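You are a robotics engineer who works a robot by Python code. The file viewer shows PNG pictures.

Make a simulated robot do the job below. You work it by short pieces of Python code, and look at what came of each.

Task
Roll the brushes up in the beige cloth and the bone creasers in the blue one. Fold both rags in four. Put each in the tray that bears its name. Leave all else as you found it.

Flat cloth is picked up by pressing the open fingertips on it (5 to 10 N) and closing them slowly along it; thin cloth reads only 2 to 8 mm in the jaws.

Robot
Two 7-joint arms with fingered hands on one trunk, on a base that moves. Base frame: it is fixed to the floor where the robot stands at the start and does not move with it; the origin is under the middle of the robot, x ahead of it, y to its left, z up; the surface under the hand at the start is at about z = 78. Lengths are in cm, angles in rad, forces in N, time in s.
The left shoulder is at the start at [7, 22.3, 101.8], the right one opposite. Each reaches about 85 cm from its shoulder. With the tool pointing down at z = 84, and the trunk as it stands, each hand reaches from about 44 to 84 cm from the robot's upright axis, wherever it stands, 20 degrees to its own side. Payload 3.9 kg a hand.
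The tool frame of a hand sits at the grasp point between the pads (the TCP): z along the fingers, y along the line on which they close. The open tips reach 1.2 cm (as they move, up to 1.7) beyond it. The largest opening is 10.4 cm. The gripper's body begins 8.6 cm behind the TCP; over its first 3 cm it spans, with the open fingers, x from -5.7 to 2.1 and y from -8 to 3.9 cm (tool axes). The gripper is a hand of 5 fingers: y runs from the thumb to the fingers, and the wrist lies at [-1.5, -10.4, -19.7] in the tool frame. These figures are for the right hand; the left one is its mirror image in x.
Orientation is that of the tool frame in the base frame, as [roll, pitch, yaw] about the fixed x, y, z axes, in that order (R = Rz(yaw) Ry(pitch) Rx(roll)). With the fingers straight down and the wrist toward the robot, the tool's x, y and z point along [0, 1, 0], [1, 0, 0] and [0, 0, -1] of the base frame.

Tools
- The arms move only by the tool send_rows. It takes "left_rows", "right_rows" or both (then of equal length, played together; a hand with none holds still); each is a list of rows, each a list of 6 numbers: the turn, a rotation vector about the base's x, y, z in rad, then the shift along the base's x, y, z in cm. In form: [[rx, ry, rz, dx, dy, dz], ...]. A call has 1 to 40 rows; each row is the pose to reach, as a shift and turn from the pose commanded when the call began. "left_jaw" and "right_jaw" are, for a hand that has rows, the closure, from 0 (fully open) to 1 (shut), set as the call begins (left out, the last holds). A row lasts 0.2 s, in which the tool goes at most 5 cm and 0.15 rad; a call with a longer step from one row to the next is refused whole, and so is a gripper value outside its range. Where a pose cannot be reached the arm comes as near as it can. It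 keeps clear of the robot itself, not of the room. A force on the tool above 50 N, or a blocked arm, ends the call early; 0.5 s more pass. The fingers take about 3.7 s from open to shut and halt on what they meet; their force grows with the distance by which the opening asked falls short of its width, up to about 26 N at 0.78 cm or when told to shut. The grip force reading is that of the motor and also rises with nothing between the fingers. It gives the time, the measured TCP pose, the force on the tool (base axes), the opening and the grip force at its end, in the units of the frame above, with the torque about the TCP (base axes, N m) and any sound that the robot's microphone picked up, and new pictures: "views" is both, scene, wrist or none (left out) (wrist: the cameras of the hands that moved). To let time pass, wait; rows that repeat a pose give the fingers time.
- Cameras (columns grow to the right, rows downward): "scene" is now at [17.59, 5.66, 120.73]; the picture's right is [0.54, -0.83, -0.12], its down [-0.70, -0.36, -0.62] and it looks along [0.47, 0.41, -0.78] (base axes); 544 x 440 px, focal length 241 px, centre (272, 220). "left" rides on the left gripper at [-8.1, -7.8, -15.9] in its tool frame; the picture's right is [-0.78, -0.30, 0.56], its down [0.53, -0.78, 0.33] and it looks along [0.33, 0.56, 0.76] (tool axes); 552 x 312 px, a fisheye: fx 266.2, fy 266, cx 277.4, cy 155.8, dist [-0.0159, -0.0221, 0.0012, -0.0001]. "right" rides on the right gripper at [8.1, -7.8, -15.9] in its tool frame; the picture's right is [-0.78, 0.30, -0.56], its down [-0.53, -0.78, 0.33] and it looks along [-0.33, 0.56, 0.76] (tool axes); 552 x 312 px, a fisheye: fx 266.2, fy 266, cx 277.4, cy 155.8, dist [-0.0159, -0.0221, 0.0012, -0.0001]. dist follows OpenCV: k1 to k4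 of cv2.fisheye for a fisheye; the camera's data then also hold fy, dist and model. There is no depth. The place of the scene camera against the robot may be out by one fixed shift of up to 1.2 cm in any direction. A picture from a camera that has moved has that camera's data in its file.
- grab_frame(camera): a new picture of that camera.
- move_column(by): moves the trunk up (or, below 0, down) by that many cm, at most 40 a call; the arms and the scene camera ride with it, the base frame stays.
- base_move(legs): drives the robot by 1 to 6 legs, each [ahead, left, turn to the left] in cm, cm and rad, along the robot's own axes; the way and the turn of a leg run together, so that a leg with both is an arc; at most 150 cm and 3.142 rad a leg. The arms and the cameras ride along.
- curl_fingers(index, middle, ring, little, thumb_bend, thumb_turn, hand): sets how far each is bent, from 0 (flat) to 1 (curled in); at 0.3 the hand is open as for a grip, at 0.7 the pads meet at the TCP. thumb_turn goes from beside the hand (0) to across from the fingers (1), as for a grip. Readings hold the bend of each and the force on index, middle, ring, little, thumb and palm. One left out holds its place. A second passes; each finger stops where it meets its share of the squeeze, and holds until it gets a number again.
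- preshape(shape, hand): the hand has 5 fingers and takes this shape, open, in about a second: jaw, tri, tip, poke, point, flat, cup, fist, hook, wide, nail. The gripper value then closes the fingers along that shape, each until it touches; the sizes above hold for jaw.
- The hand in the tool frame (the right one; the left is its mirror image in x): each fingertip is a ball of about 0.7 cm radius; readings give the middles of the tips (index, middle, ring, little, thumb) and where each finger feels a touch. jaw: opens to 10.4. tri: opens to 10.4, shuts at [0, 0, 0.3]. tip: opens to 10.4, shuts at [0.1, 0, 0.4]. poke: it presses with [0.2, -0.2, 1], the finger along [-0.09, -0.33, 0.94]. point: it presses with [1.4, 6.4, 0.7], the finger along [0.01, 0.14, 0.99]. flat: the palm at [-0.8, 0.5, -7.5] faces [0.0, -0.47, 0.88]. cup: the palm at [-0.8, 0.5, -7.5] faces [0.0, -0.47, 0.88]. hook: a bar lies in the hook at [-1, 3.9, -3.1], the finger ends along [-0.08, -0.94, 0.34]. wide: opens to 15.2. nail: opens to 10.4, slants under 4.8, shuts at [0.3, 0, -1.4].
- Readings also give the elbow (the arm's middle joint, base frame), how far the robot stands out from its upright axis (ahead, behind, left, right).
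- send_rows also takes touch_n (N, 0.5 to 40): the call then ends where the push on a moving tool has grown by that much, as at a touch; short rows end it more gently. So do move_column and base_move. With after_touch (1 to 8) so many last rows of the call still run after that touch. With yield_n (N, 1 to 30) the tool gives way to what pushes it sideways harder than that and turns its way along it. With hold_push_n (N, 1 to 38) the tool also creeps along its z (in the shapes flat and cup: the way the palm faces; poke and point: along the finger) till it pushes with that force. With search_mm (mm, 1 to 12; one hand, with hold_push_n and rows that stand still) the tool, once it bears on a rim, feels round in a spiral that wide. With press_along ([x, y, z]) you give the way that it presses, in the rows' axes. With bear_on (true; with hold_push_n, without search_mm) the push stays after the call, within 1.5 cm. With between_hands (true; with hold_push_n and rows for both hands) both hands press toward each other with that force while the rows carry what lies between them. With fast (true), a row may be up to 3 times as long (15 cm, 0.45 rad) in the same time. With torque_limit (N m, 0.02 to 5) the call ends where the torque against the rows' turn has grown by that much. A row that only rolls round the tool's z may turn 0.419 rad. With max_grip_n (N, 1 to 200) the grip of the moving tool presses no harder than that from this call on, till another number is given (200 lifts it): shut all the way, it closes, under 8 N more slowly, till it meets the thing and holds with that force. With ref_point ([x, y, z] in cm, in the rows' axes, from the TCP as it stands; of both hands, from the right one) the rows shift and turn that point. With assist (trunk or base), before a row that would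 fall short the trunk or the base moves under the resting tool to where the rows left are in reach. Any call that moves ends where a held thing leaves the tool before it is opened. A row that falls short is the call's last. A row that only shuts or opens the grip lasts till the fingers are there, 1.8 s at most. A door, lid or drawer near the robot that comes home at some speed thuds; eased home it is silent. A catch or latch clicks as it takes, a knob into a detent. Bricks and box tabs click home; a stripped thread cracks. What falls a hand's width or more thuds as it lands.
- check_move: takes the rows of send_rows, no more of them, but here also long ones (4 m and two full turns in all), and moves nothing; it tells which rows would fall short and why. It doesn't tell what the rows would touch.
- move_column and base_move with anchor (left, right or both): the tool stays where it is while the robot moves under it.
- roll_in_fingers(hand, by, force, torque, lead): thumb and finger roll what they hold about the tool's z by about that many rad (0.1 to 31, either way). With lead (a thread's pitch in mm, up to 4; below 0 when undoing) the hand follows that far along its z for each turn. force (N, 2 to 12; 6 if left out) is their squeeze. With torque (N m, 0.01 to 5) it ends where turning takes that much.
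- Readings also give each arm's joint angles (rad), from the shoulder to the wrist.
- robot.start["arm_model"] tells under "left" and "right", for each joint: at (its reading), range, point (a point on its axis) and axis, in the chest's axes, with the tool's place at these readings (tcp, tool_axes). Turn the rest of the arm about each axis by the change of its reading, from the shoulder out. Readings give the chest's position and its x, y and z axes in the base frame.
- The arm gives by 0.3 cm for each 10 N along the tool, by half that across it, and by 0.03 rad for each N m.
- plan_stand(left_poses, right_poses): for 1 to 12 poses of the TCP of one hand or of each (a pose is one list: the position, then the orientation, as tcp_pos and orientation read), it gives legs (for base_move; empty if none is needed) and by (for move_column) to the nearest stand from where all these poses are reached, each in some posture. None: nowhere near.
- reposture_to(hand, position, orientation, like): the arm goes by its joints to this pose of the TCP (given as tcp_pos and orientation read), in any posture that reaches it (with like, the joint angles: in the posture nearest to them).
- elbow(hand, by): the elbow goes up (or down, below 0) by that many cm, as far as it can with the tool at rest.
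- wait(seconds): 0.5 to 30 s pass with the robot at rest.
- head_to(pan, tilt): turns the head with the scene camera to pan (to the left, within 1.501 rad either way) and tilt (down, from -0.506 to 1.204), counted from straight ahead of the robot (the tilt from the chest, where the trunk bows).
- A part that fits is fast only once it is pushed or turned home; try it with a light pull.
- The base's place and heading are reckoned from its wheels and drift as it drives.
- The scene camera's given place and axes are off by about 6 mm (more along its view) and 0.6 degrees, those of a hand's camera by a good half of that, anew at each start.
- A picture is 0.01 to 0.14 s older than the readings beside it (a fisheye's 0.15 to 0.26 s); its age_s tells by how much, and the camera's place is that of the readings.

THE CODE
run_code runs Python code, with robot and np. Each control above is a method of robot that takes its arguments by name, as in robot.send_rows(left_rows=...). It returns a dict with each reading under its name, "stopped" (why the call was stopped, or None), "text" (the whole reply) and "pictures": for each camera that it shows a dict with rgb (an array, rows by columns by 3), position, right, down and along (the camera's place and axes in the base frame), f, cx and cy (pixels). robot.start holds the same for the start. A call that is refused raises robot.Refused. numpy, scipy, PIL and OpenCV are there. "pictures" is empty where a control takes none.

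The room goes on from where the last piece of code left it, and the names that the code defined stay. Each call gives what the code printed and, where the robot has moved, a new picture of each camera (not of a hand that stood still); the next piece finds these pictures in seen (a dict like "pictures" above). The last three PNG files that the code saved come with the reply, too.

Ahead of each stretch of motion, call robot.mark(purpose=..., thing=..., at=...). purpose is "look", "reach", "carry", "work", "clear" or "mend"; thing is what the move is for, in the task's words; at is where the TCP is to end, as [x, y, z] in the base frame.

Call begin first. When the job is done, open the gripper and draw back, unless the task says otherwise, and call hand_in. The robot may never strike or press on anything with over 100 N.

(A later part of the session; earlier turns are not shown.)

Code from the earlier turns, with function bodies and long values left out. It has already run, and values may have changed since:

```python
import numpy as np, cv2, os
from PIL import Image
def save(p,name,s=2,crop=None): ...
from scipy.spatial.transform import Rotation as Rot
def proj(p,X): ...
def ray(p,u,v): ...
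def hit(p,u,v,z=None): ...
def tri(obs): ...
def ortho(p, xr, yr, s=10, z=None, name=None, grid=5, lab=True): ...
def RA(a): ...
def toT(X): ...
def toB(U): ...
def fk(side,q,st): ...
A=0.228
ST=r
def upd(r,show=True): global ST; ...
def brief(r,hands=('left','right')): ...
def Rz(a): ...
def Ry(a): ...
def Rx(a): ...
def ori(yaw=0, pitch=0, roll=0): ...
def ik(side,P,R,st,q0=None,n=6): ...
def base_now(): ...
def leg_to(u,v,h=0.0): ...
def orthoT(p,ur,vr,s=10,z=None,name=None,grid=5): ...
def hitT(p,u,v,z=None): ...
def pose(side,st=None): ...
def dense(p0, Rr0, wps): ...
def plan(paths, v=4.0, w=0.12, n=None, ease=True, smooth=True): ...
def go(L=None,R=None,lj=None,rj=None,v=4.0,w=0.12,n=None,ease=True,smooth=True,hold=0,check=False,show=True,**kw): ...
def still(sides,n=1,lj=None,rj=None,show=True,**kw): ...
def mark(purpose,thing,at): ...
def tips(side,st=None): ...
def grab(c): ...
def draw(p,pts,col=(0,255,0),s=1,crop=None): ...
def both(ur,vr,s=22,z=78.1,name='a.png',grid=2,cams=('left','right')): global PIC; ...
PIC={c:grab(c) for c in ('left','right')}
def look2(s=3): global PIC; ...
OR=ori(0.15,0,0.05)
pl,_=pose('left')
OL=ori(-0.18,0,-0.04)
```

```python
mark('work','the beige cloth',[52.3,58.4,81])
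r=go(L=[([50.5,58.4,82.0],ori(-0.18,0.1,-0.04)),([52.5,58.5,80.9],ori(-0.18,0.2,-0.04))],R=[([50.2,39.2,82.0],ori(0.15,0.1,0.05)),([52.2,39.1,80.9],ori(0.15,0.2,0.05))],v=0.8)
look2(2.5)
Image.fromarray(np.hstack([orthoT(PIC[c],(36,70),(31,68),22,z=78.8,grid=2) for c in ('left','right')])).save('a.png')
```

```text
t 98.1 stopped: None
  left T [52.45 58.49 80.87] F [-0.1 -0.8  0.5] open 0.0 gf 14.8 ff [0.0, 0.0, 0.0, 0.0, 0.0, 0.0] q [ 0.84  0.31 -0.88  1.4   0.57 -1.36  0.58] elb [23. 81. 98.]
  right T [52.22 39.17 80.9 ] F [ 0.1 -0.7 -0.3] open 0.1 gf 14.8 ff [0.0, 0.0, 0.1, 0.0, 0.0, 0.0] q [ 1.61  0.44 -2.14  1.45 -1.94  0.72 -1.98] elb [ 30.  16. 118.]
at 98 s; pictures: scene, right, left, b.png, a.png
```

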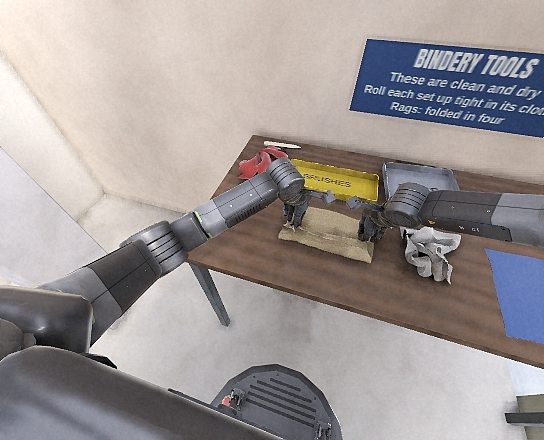

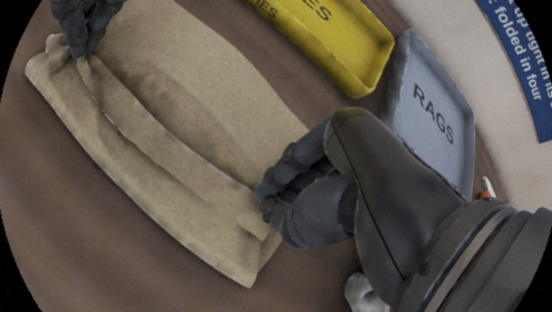

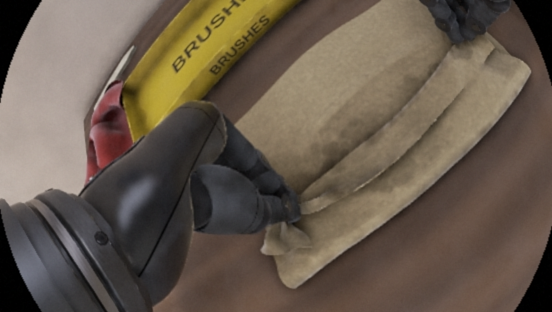

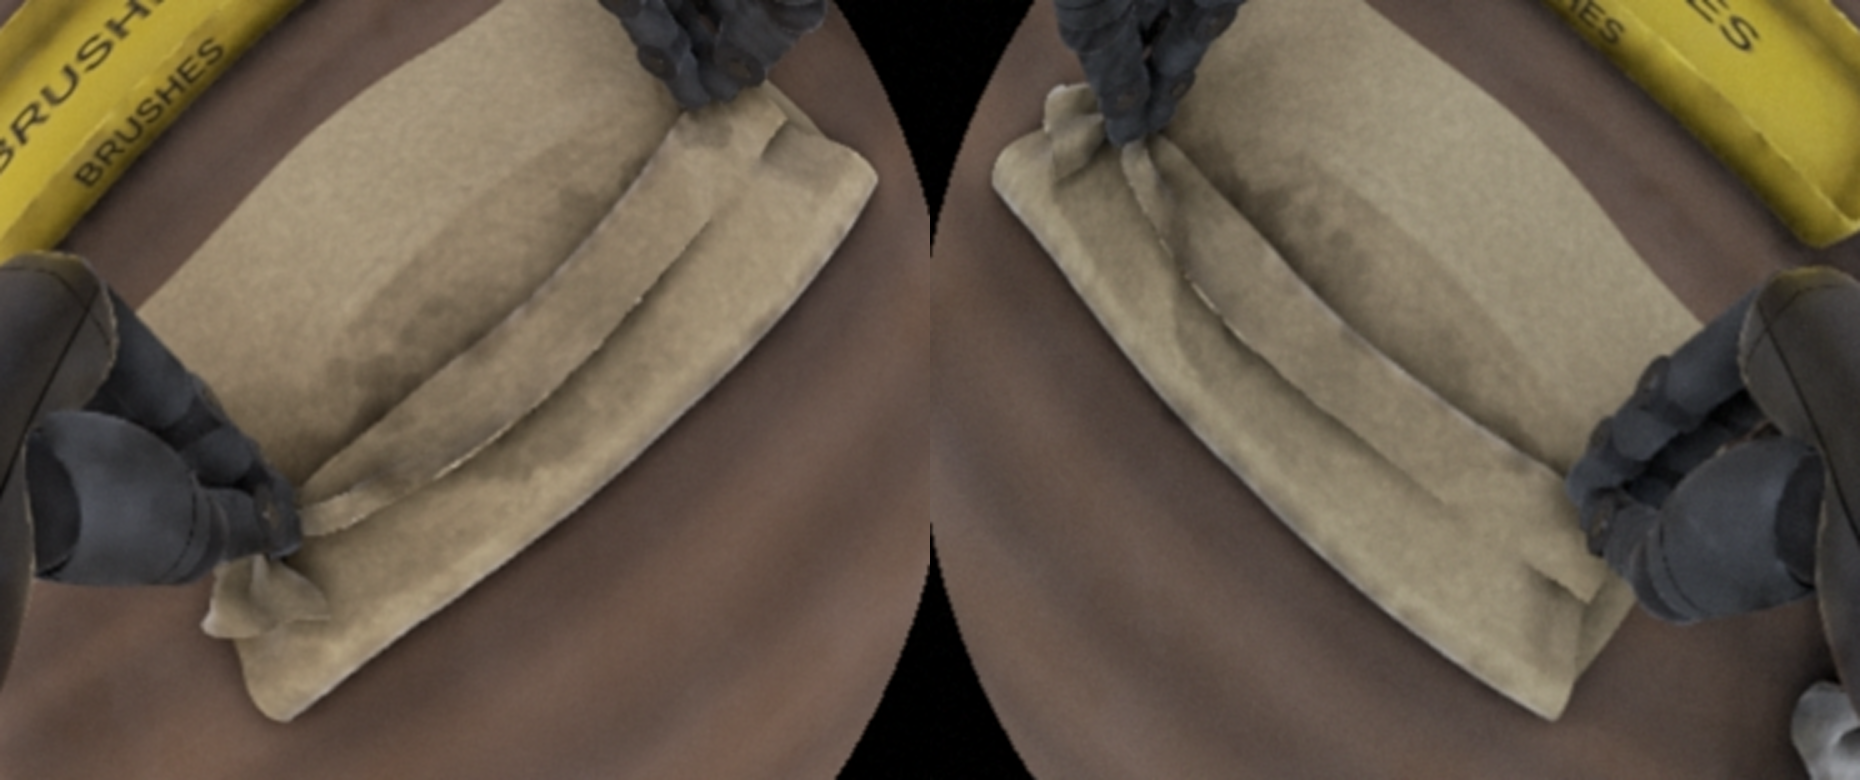

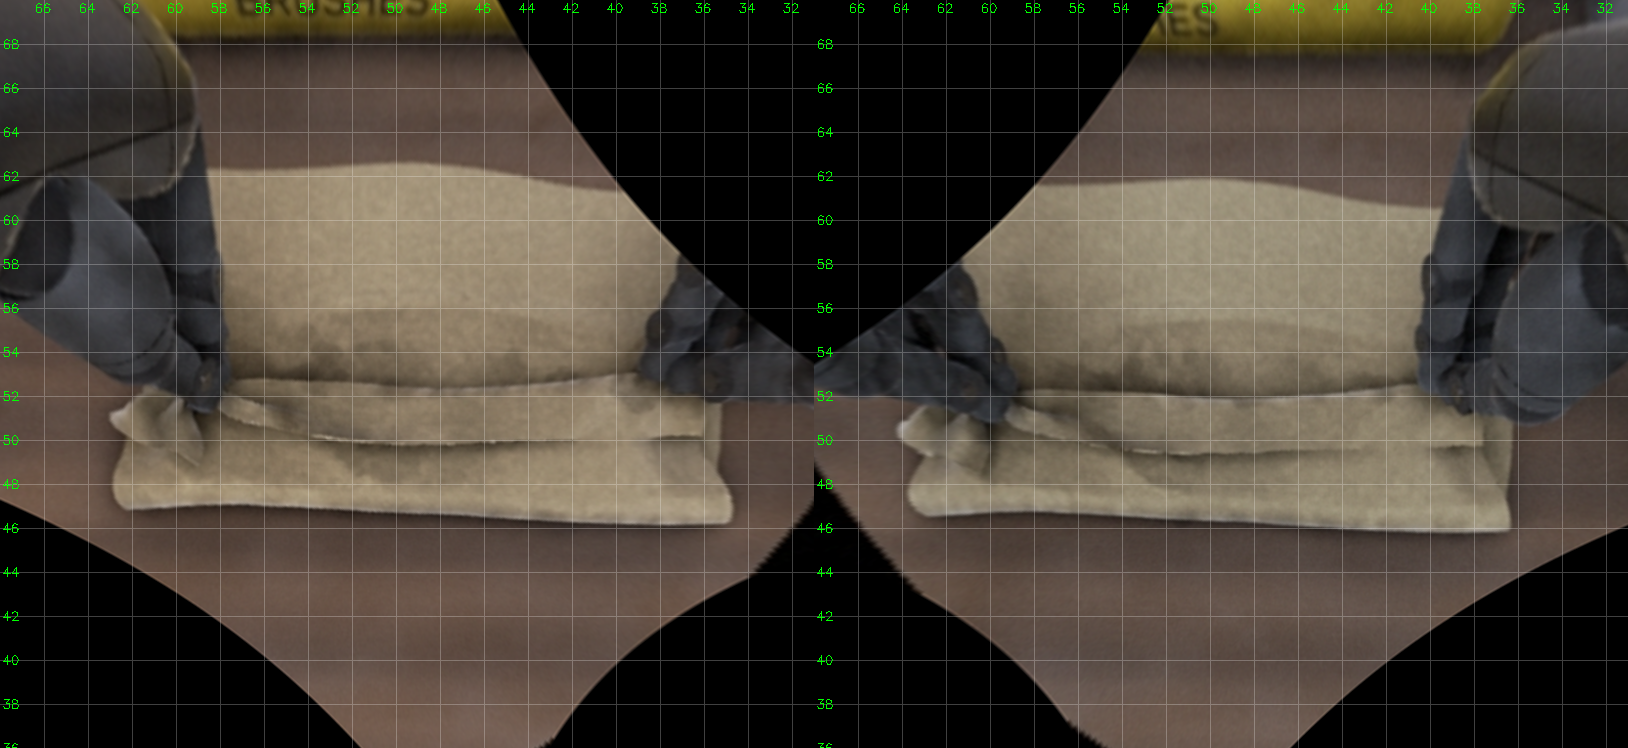

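```python
mark('clear','the beige cloth',[54,59,85])
r=go(L=[([53.4,58.5,80.9],ori(-0.18,0.2,-0.04)),([54.2,58.7,82.0],ori(-0.18,0.15,-0.04)),([53,59.3,84.5],ori(-0.15,0.0,-0.04))],R=[([53.1,39.1,80.9],ori(0.15,0.2,0.05)),([53.9,38.9,82.0],ori(0.15,0.15,0.05)),([52.7,38.5,84.5],ori(0.15,0.0,0.05))],v=[0.25,0.6,1.2],lj=0.7,rj=0.7)
look2(2.5)
Image.fromarray(np.hstack([orthoT(PIC[c],(36,70),(31,68),22,z=78.8,grid=2) for c in ('left','right')])).save('a.png')
```

```text
t 100.8 stopped: None
  left T [53.01 59.35 84.51] F [-0.  -0.1  0. ] open 3.1 gf 0.0 ff [0.0, 0.1, 0.0, 0.0, 0.1, 0.0] q [ 0.79  0.39 -0.85  1.61  0.45 -1.31  0.68] elb [22. 84. 98.]
  right T [52.68 38.42 84.46] F [ 0.1 -0.2 -0.7] open 3.04 gf 0.1 ff [0.0, 0.0, 0.0, 0.0, 0.0, 0.1] q [ 1.65  0.56 -2.11  1.65 -2.32  0.75 -1.7 ] elb [ 28.  12. 119.]
at 101 s; pictures: scene, right, left, b.png, a.png
```

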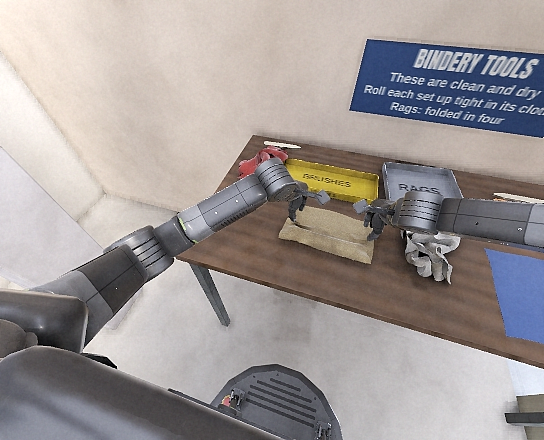

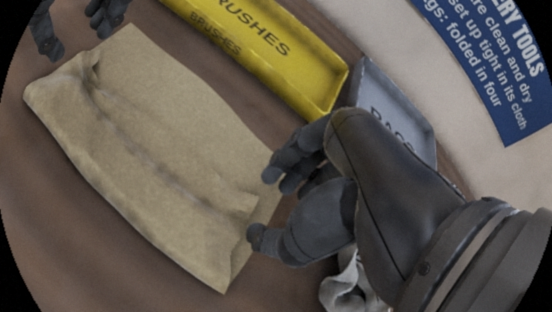

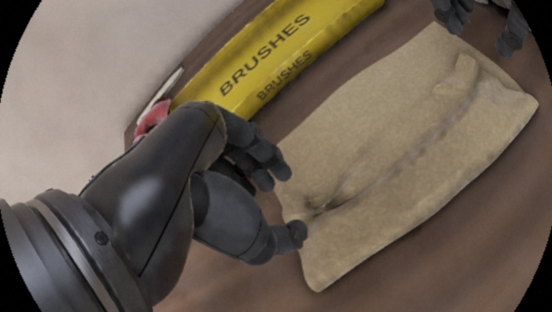

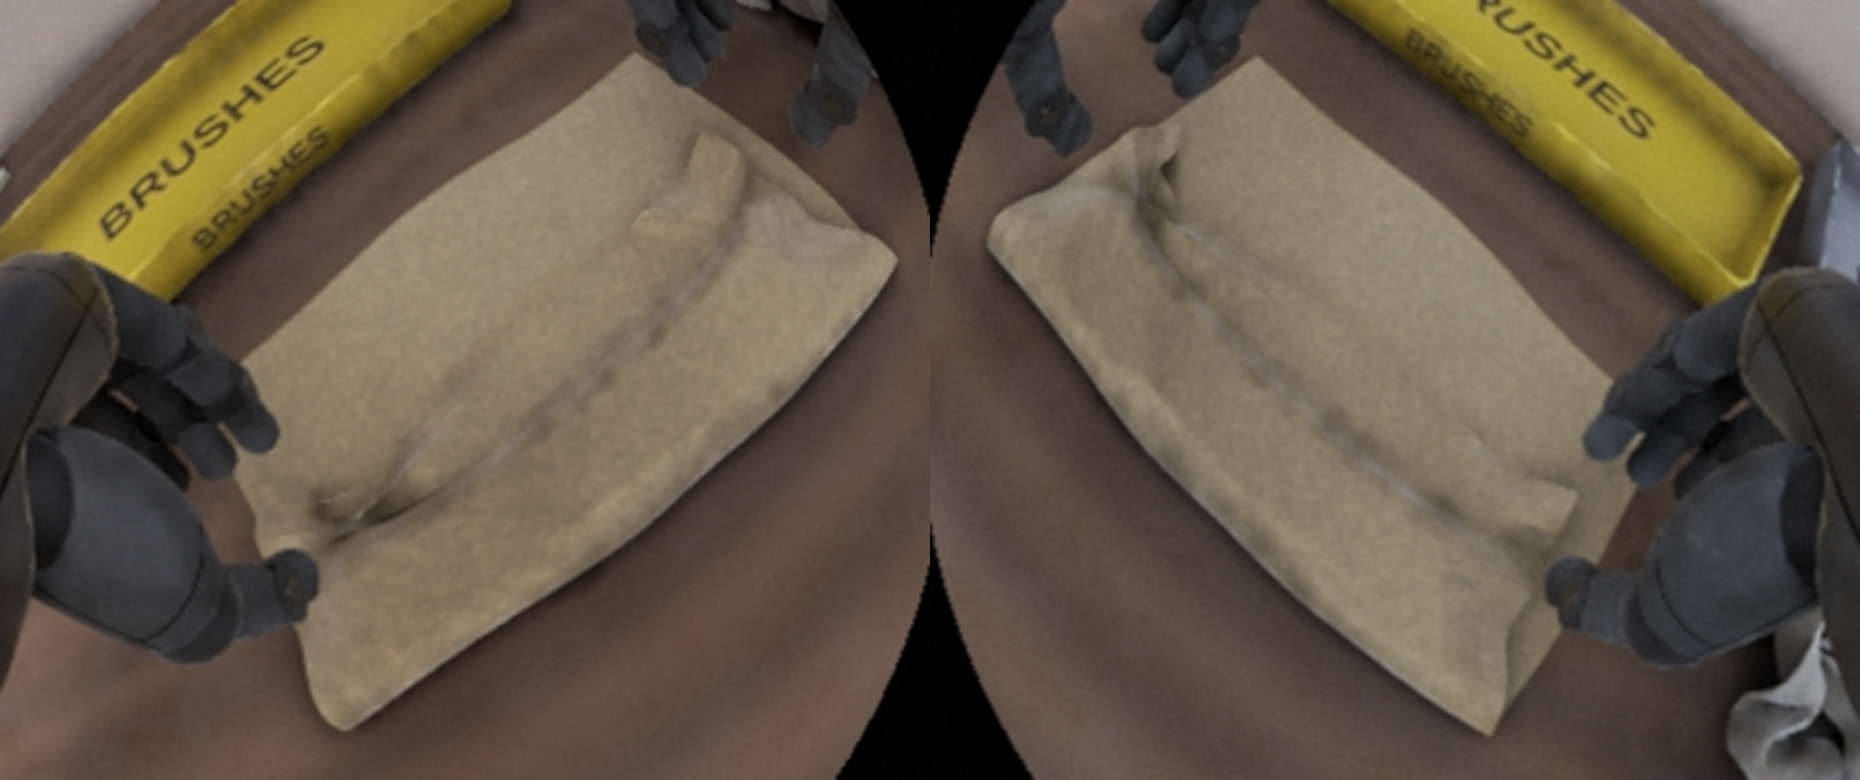

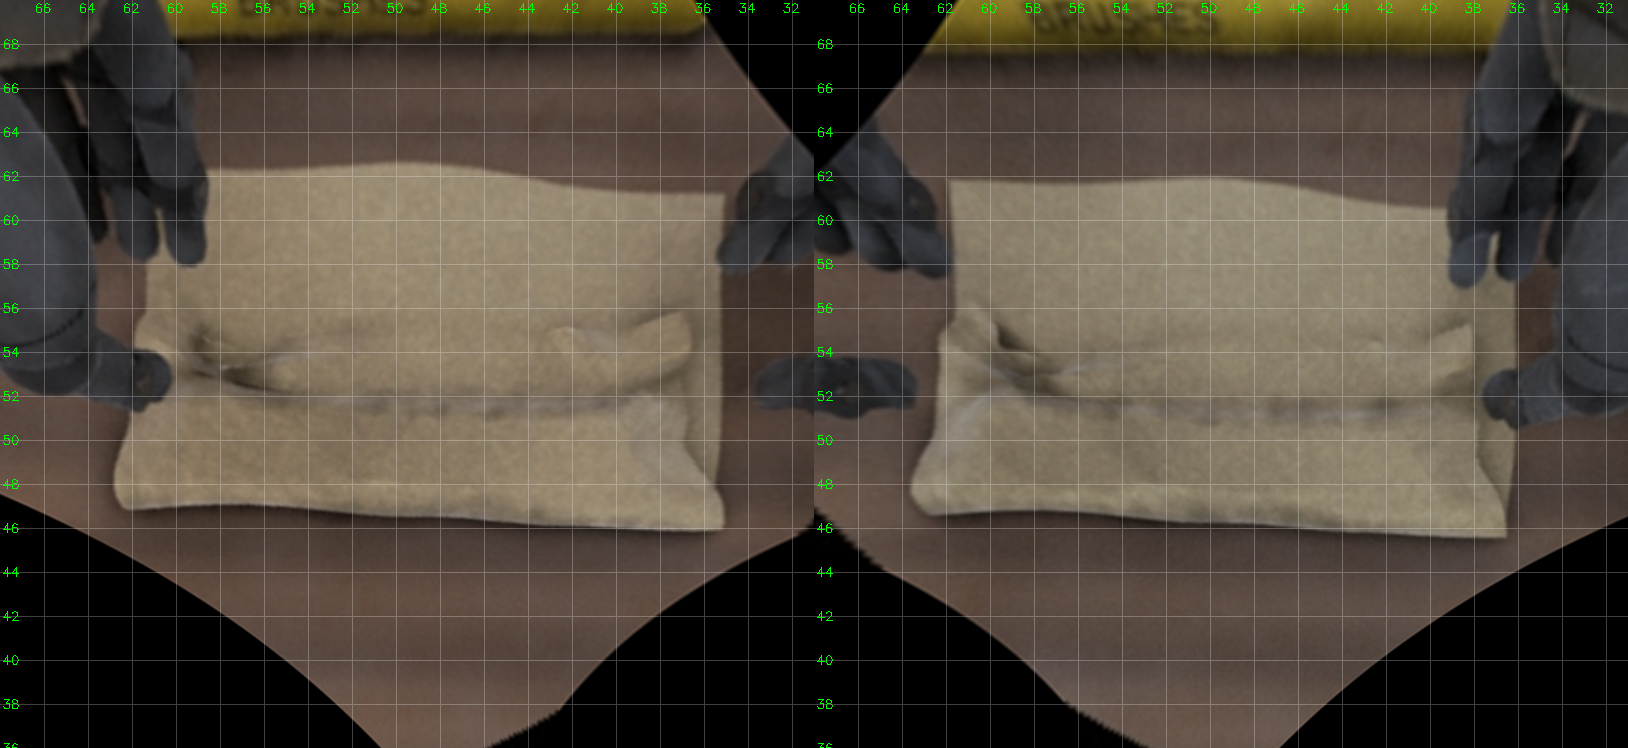

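```python
RO=0.25
def oL(p,y=0): return ori(y,p,-RO)
def oR(p,y=0): return ori(y,p,RO)
Lp=[([49.3,57.5,82.0],oL(-0.04)),([49.3,57.5,79.5],oL(-0.04)),([43,57.5,79.6],oL(0)),([43,57.5,81],oL(1.0))]
Rp=[([48.6,42.5,82.0],oR(-0.04)),([48.6,42.5,79.5],oR(-0.04)),([43,42.5,79.6],oR(0)),([43,42.5,81],oR(1.0))]
c=go(L=Lp,R=Rp,check=True)
c=go(L=Lp+[([43,57.5,81],oL(-0.6))],R=Rp+[([43,42.5,81],oR(-0.6))],check=True)
```

```text
16 rows: every row is in reach
left fingertips at the last pose, as now bent (base frame): [[30.0, 65.3, 79.0], [29.3, 66.8, 78.8], [29.0, 68.4, 78.7], [29.3, 70.4, 79.0], [27.4, 65.3, 82.8]]
right fingertips at the last pose, as now bent (base frame): [[33.1, 52.0, 79.1], [33.2, 50.4, 78.8], [33.5, 48.7, 78.7], [34.7, 47.1, 79.0], [30.7, 50.9, 82.9]]
32 rows: right hand would fall short: row 26, 27, 28, 29, 30, 31, 32 (row 26: joint 5 at its end (1 is at the shoulder); short by 0.1 cm and 0.052 rad; another posture of the arm reaches the last pose; with assist the robot looks for a place from which the rows are in reach)
left fingertips at the last pose, as now bent (base frame): [[31.0, 65.5, 82.0], [30.8, 67.1, 81.7], [30.5, 68.8, 81.7], [29.8, 70.5, 82.5], [27.2, 65.2, 79.4]]
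right fingertips at the last pose, as now bent (base frame): [[34.0, 52.3, 82.1], [34.7, 50.7, 81.8], [35.1, 49.0, 81.8], [35.2, 47.3, 82.5], [30.5, 50.8, 79.5]]
at 101 s; pictures: scene
```

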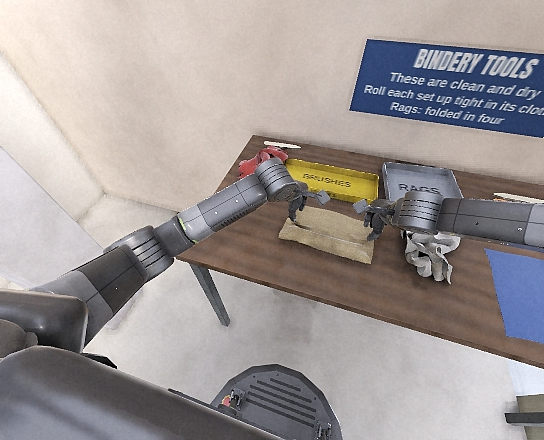

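```python
def eul(RT): return Rot.from_matrix(RA(A)@RT).as_euler('xyz').tolist()
mark('reach','the brush roll',[48.6,36,92])
r=go(R=[([51.5,35,89],ori(0.1,0,0.1)),([50,28,95],ori(0.1,0,0.1))],v=3.5,rj=0.44)
like=[0.8,0.45,-0.9,1.8,0.35,-1.35,0.8]
e,q,m,el=ik('right',toB([48.6,33,94]),RA(A)@ori(0,0,0.2),ST,q0=like,n=1);print(e,q.round(2),m,toT(el))
r=upd(robot.reposture_to(hand='right',position=toB([48.6,33,94]).tolist(),orientation=eul(ori(0,0,0.2)),like=q.tolist()))
```

```text
t 102.8 stopped: None
  right T [49.98 27.99 95.02] F [ 0.2 -0.4 -0.1] open 5.71 gf 0.0 ff [0.0, 0.0, 0.1, 0.0, 0.0, 0.0] q [ 1.95  0.92 -2.18  1.87 -2.02  0.74 -2.  ] elb [ 20.   3. 125.]
0.006618745060980972 [ 1.05  0.86 -1.07  1.94  0.82 -1.25  1.07] 0.569045809449664 [ 19.78336748   4.05064214 107.87634359]
t 107.6 stopped: None
  left T [52.98 59.3  84.5 ] F [ 0.1 -0.2  0.2] open 3.1 gf 0.0 ff [0.0, 0.1, 0.1, 0.1, 0.0, 0.0] q [ 0.79  0.39 -0.85  1.6   0.45 -1.31  0.68] elb [22. 84. 98.]
  right T [48.6  32.97 93.95] F [ 0.4 -0.4 -0.4] open 5.71 gf 0.1 ff [0.1, 0.0, 0.1, 0.0, 0.1, 0.0] q [ 1.08  0.88 -1.1   1.95  0.83 -1.23  1.09] elb [ 20.   4. 109.]
at 108 s; pictures: scene, right
```

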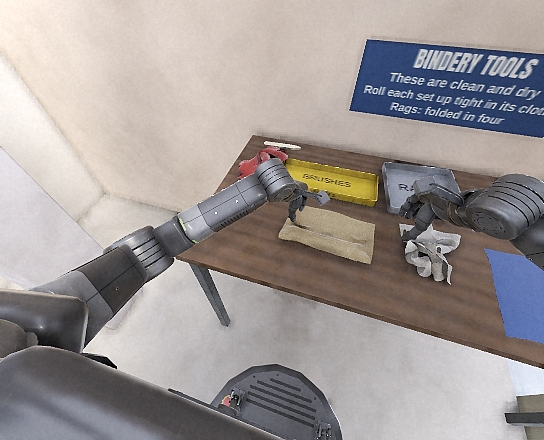

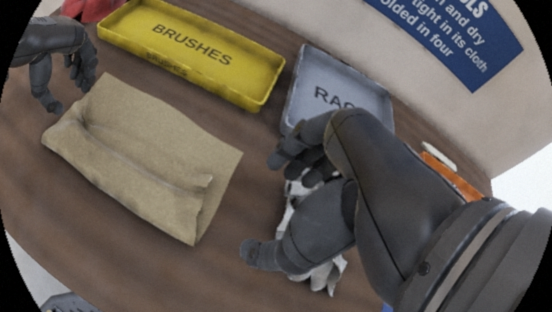

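```python
mark('reach','the brush roll',[49.3,57.5,79.5])
Lp=[([49.4,57.5,82.5],oL(-0.04)),([49.3,57.5,79.55],oL(-0.04))]
Rp=[([48.6,42.3,83.0],oR(-0.04)),([48.6,42.5,79.55],oR(-0.04))]
c=go(L=Lp+[([43,57.5,81],oL(1.0)),([43,57.5,81],oL(-0.6))],R=Rp+[([43,42.5,81],oR(1.0)),([43,42.5,81],oR(-0.6))],check=True)
r=go(L=Lp,R=Rp,v=[3,0.8],lj=0.43,rj=0.43)
print(tips('left').round(2),tips('right').round(2))
look2(2.5)
```

```text
32 rows: every row is in reach
left fingertips at the last pose, as now bent (base frame): [[31.0, 65.5, 82.1], [30.8, 67.2, 81.7], [30.5, 68.8, 81.7], [29.8, 70.6, 82.5], [27.2, 65.3, 79.4]]
right fingertips at the last pose, as now bent (base frame): [[35.2, 52.5, 82.9], [35.8, 51.0, 82.5], [36.2, 49.3, 82.6], [36.3, 47.6, 83.4], [29.4, 50.6, 78.7]]
t 110.2 stopped: None
  left T [49.38 57.54 79.51] F [ 0.1 -0.1  0.6] open 5.87 gf 0.1 ff [0.0, 0.0, 0.0, 0.0, 0.0, 0.0] q [ 0.56  0.42 -0.8   1.7   0.31 -1.14  0.92] elb [16. 84. 93.]
  right T [48.56 42.6  79.6 ] F [ 0.4 -0.3  0. ] open 5.91 gf 0.0 ff [0.0, 0.0, 0.0, 0.0, 0.0, 0.1] q [ 0.85  0.6  -1.24  1.74  0.41 -1.04  1.28] elb [ 21.  11. 100.]
[[53.08 56.93 79.38]
 [53.07 58.53 79.02]
 [53.09 60.08 78.99]
 [53.24 62.07 79.72]
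 [45.63 57.45 79.05]] [[52.15 43.28 79.49]
 [52.1  41.66 79.12]
 [52.3  39.89 79.09]
 [52.52 38.2  79.94]
 [44.8  42.68 79.13]]
at 110 s; pictures: scene, right, left, b.png
```

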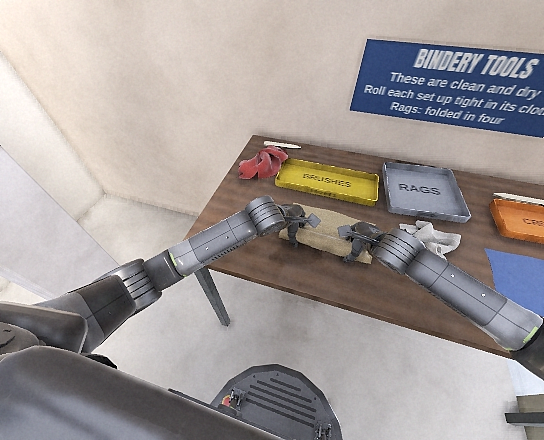

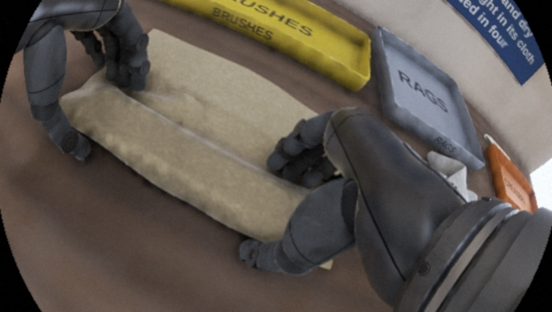

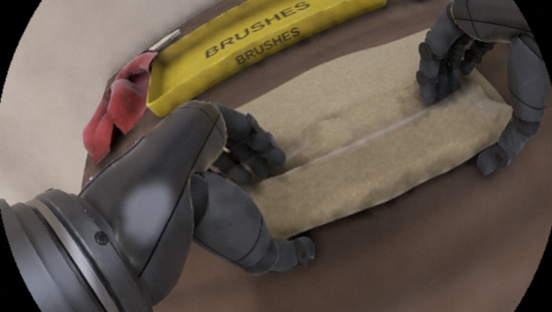

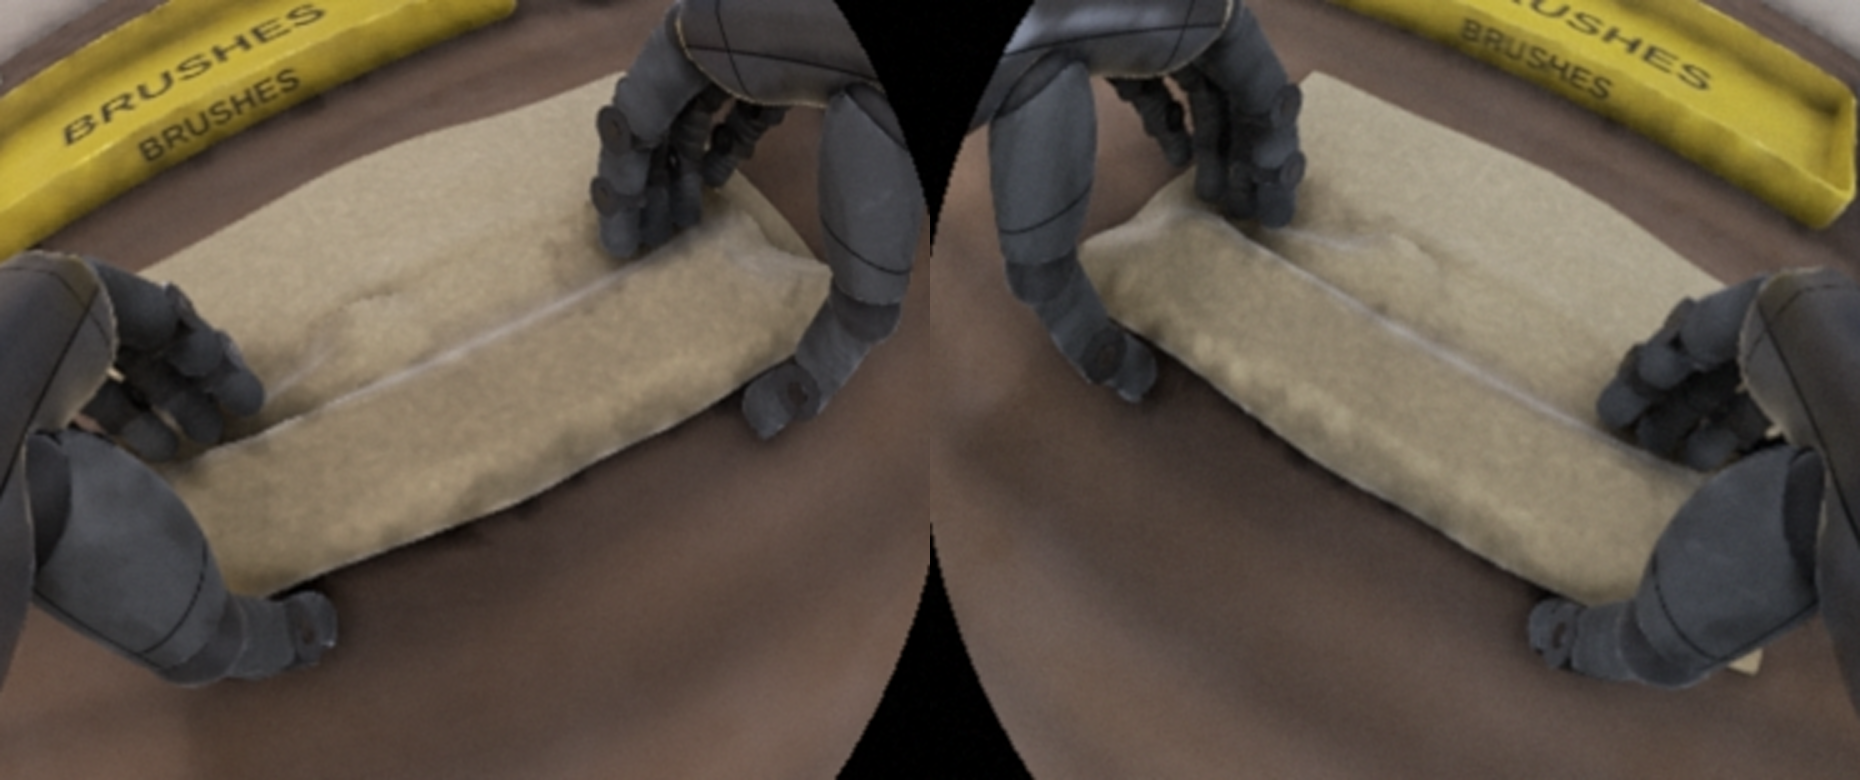

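```python
mark('work','the brush roll',[49.3,57.5,79.4])
r=go(L=[([49.4,57.5,79.4],oL(-0.04))],R=[([48.6,42.5,79.4],oR(-0.04))],n=2,hold=6,lj=0.8,rj=0.8,max_grip_n=6)
print(tips('left').round(2),tips('right').round(2))
look2(2.5)
```

```text
t 112.2 stopped: None
  left T [49.37 57.49 79.64] F [0.5 0.8 4.8] open 3.73 gf 6.0 ff [4.3, 3.3, 0.3, 0.1, 0.9, 0.0] q [ 0.56  0.41 -0.8   1.7   0.31 -1.14  0.92] elb [16. 84. 93.]
  right T [48.72 42.49 79.64] F [ 2.1 -1.2  3.4] open 3.53 gf 5.1 ff [5.6, 3.2, 0.1, 0.0, 0.5, 0.0] q [ 0.84  0.6  -1.23  1.74  0.4  -1.02  1.28] elb [ 21.  11. 100.]
[[51.79 56.88 79.47]
 [52.11 58.44 79.09]
 [51.35 60.2  78.96]
 [51.46 61.87 79.87]
 [46.56 57.34 79.3 ]] [[51.1  43.15 79.5 ]
 [51.36 41.57 79.08]
 [50.54 39.81 78.86]
 [50.54 38.07 79.83]
 [45.74 42.6  79.25]]
at 112 s; pictures: scene, right, left, b.png
```

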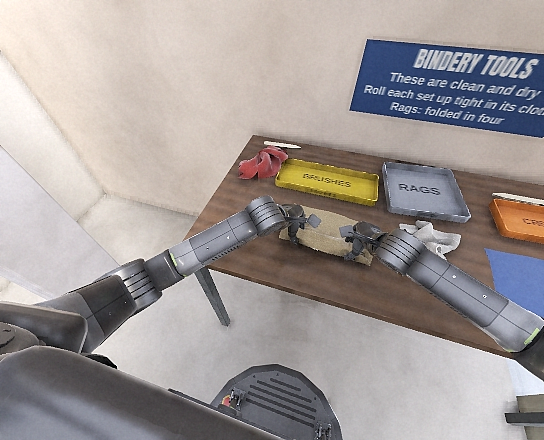

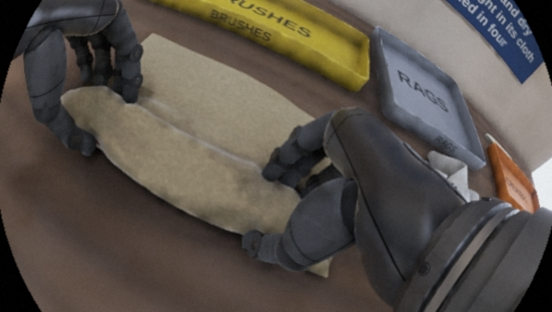

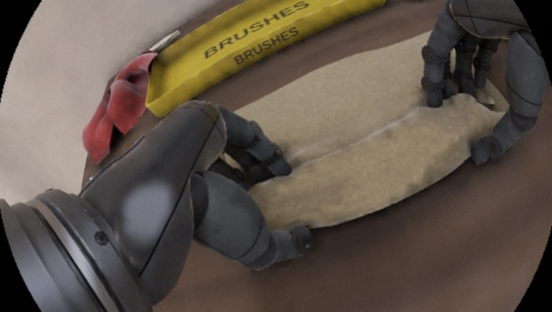

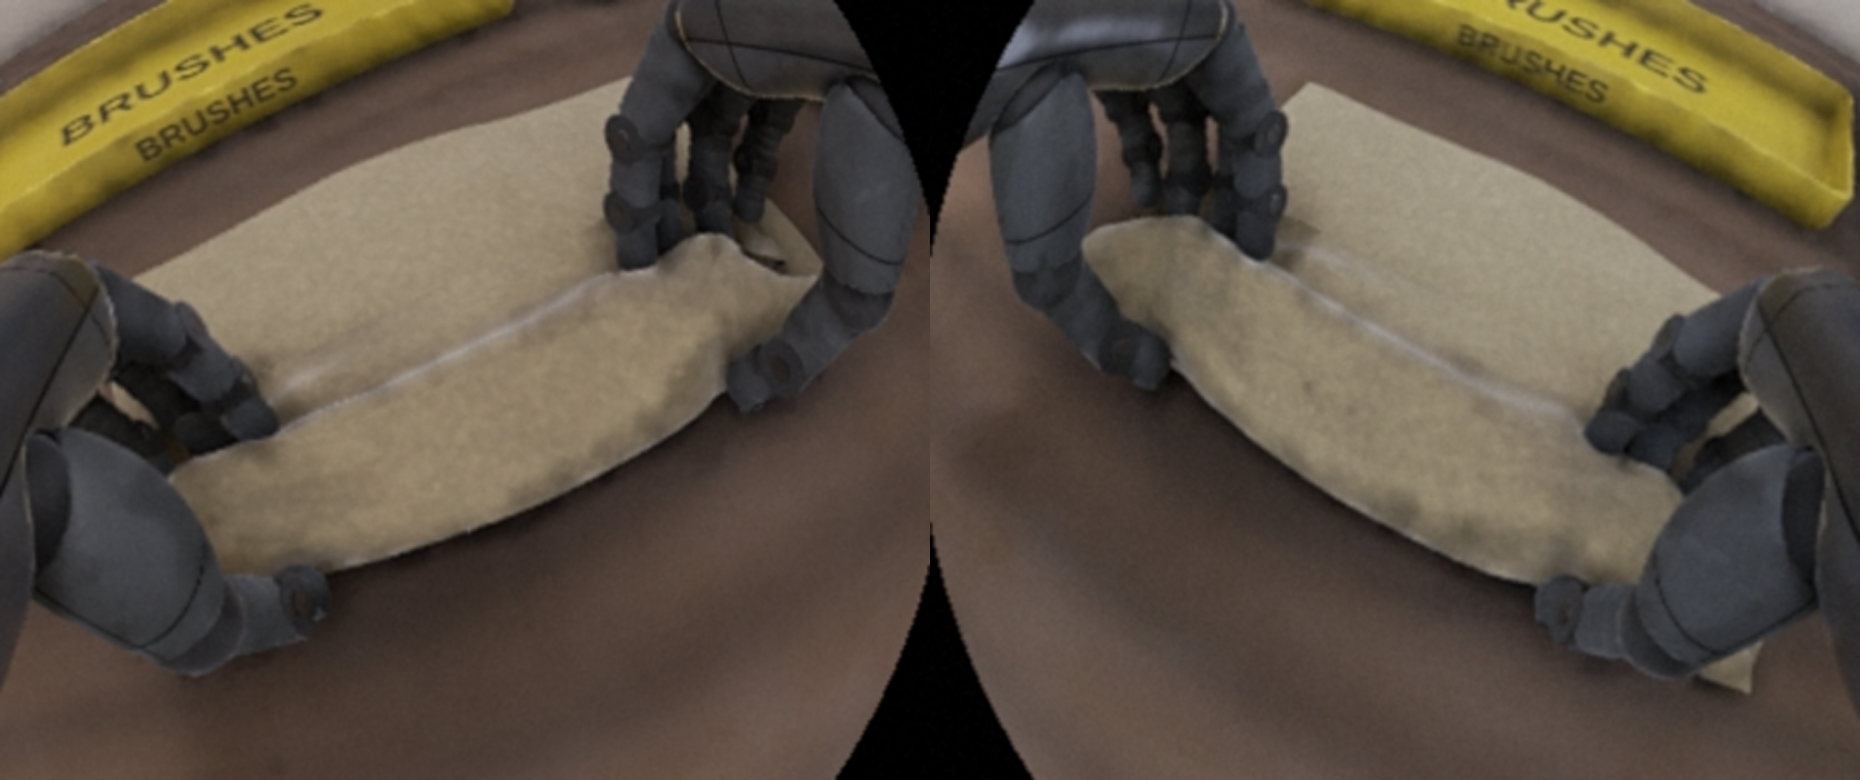

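```python
def turnpath(side,du,p0,p1,piv_z=None,steps=4,dz=0):
    # turn about the middle fingertip, shifting it by du
    p,R=pose(side); tm=tips(side)[1]; o=oL if side=='left' else oR
    loc=R.T@(tm-p); out=[]
    for k in range(1,steps+1):
        f=k/steps; Rk=o(p0+(p1-p0)*f)
        t=tm+np.array([du*f,0,dz*f])
        if piv_z is not None: t[2]=tm[2]+(piv_z-tm[2])*min(1,2*f)
        out.append((t-Rk@loc,Rk))
    return out
mark('work','the brush roll',[45,57.5,81.5])
Lp=turnpath('left',-4.5,-0.04,0.55,79.2);Rp=turnpath('right',-3.9,-0.04,0.55,79.2)
r=go(L=Lp,R=Rp,v=1.0,w=0.08)
print(tips('left').round(2),tips('right').round(2))
look2(2.5)
```

```text
t 114.8 stopped: None
  left T [45.63 57.46 81.01] F [ 0.7 -0.2  0.4] open 1.78 gf 0.7 ff [0.1, 0.0, 0.0, 0.0, 0.0, 0.0] q [ 0.77  0.3  -0.74  1.43  0.78 -1.61  0.81] elb [22. 81. 97.]
  right T [45.53 42.55 80.99] F [ 0.9 -0.9 -0.3] open 1.45 gf 0.2 ff [0.0, 0.0, 0.0, 0.0, 0.1, 0.0] q [ 1.03  0.48 -1.19  1.43  1.11 -1.36  0.99] elb [ 25.  15. 103.]
[[46.81 56.82 80.1 ]
 [46.62 58.42 79.6 ]
 [47.   60.01 79.39]
 [46.74 61.91 80.43]
 [43.89 57.37 81.74]] [[46.37 43.21 80.16]
 [46.37 41.52 79.74]
 [45.78 39.96 79.99]
 [46.36 38.03 80.55]
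 [43.82 42.64 81.66]]
at 115 s; pictures: scene, right, left, b.png
```

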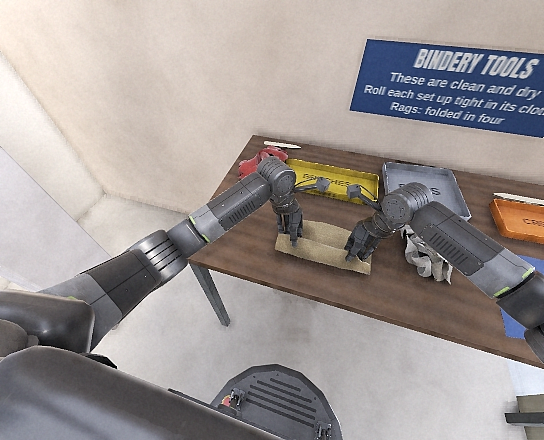

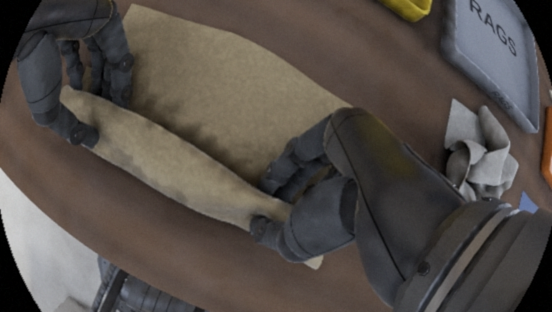

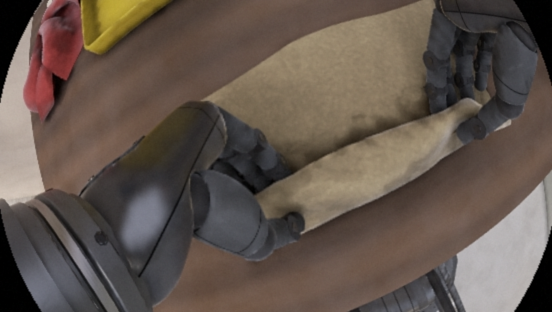

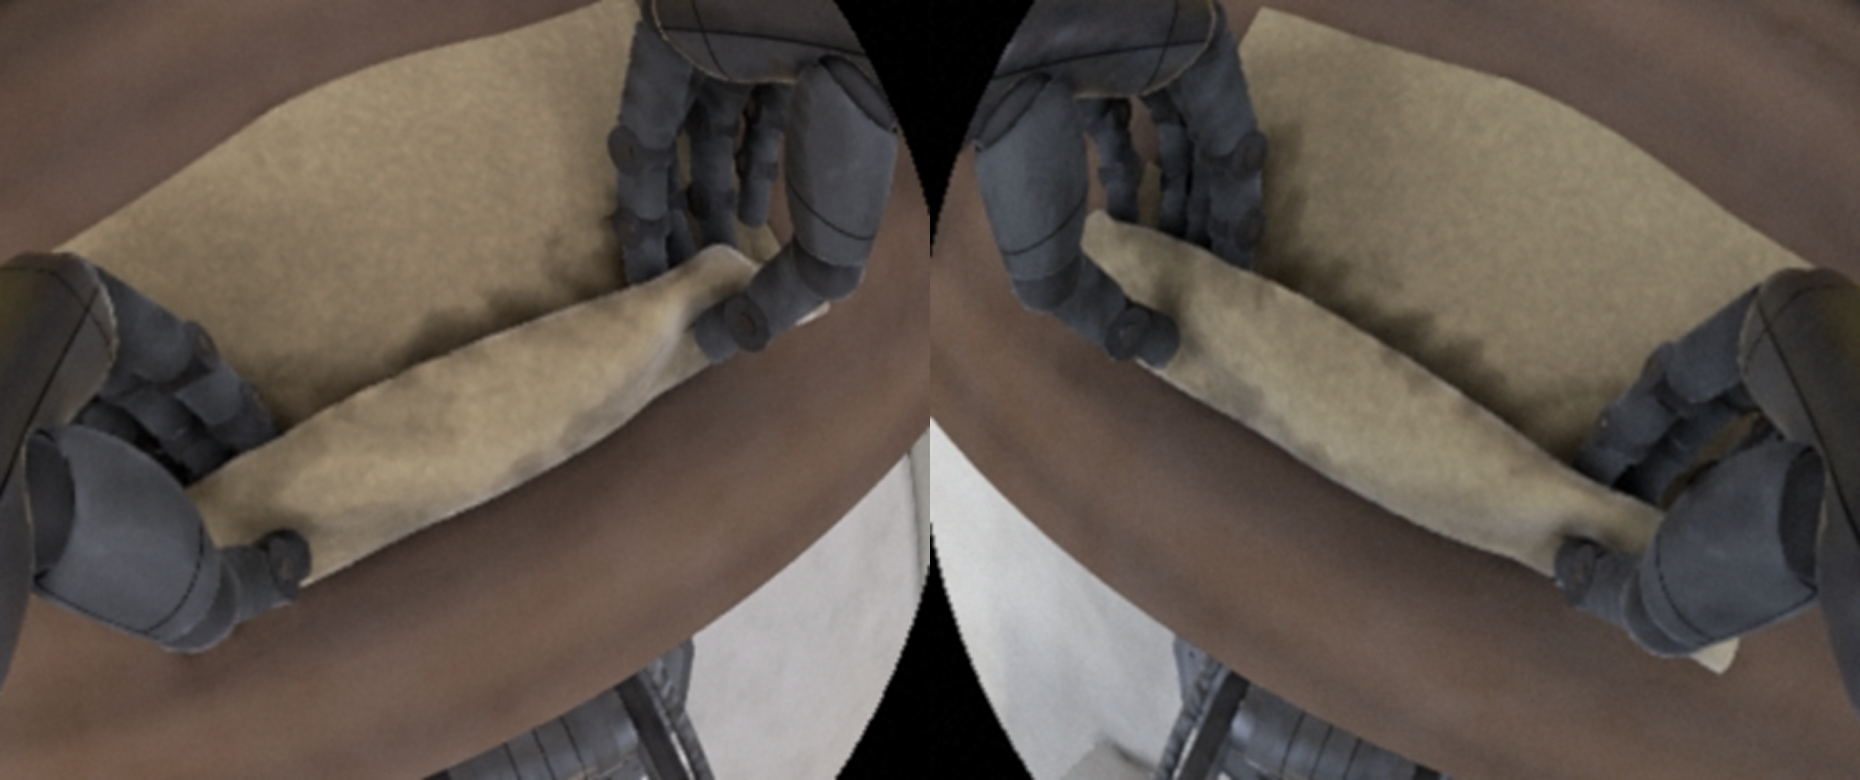

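```python
Image.fromarray(np.vstack([np.hstack([orthoT(PIC[c],(36,64),(31,68),22,z=z,grid=2) for c in ('left','right')]) for z in (78.2,80.5)])).save('a.png')
save(grab('scene'),'c.png',8,(240,170,410,300))
```

```text
at 115 s; pictures: a.png, c.png
```

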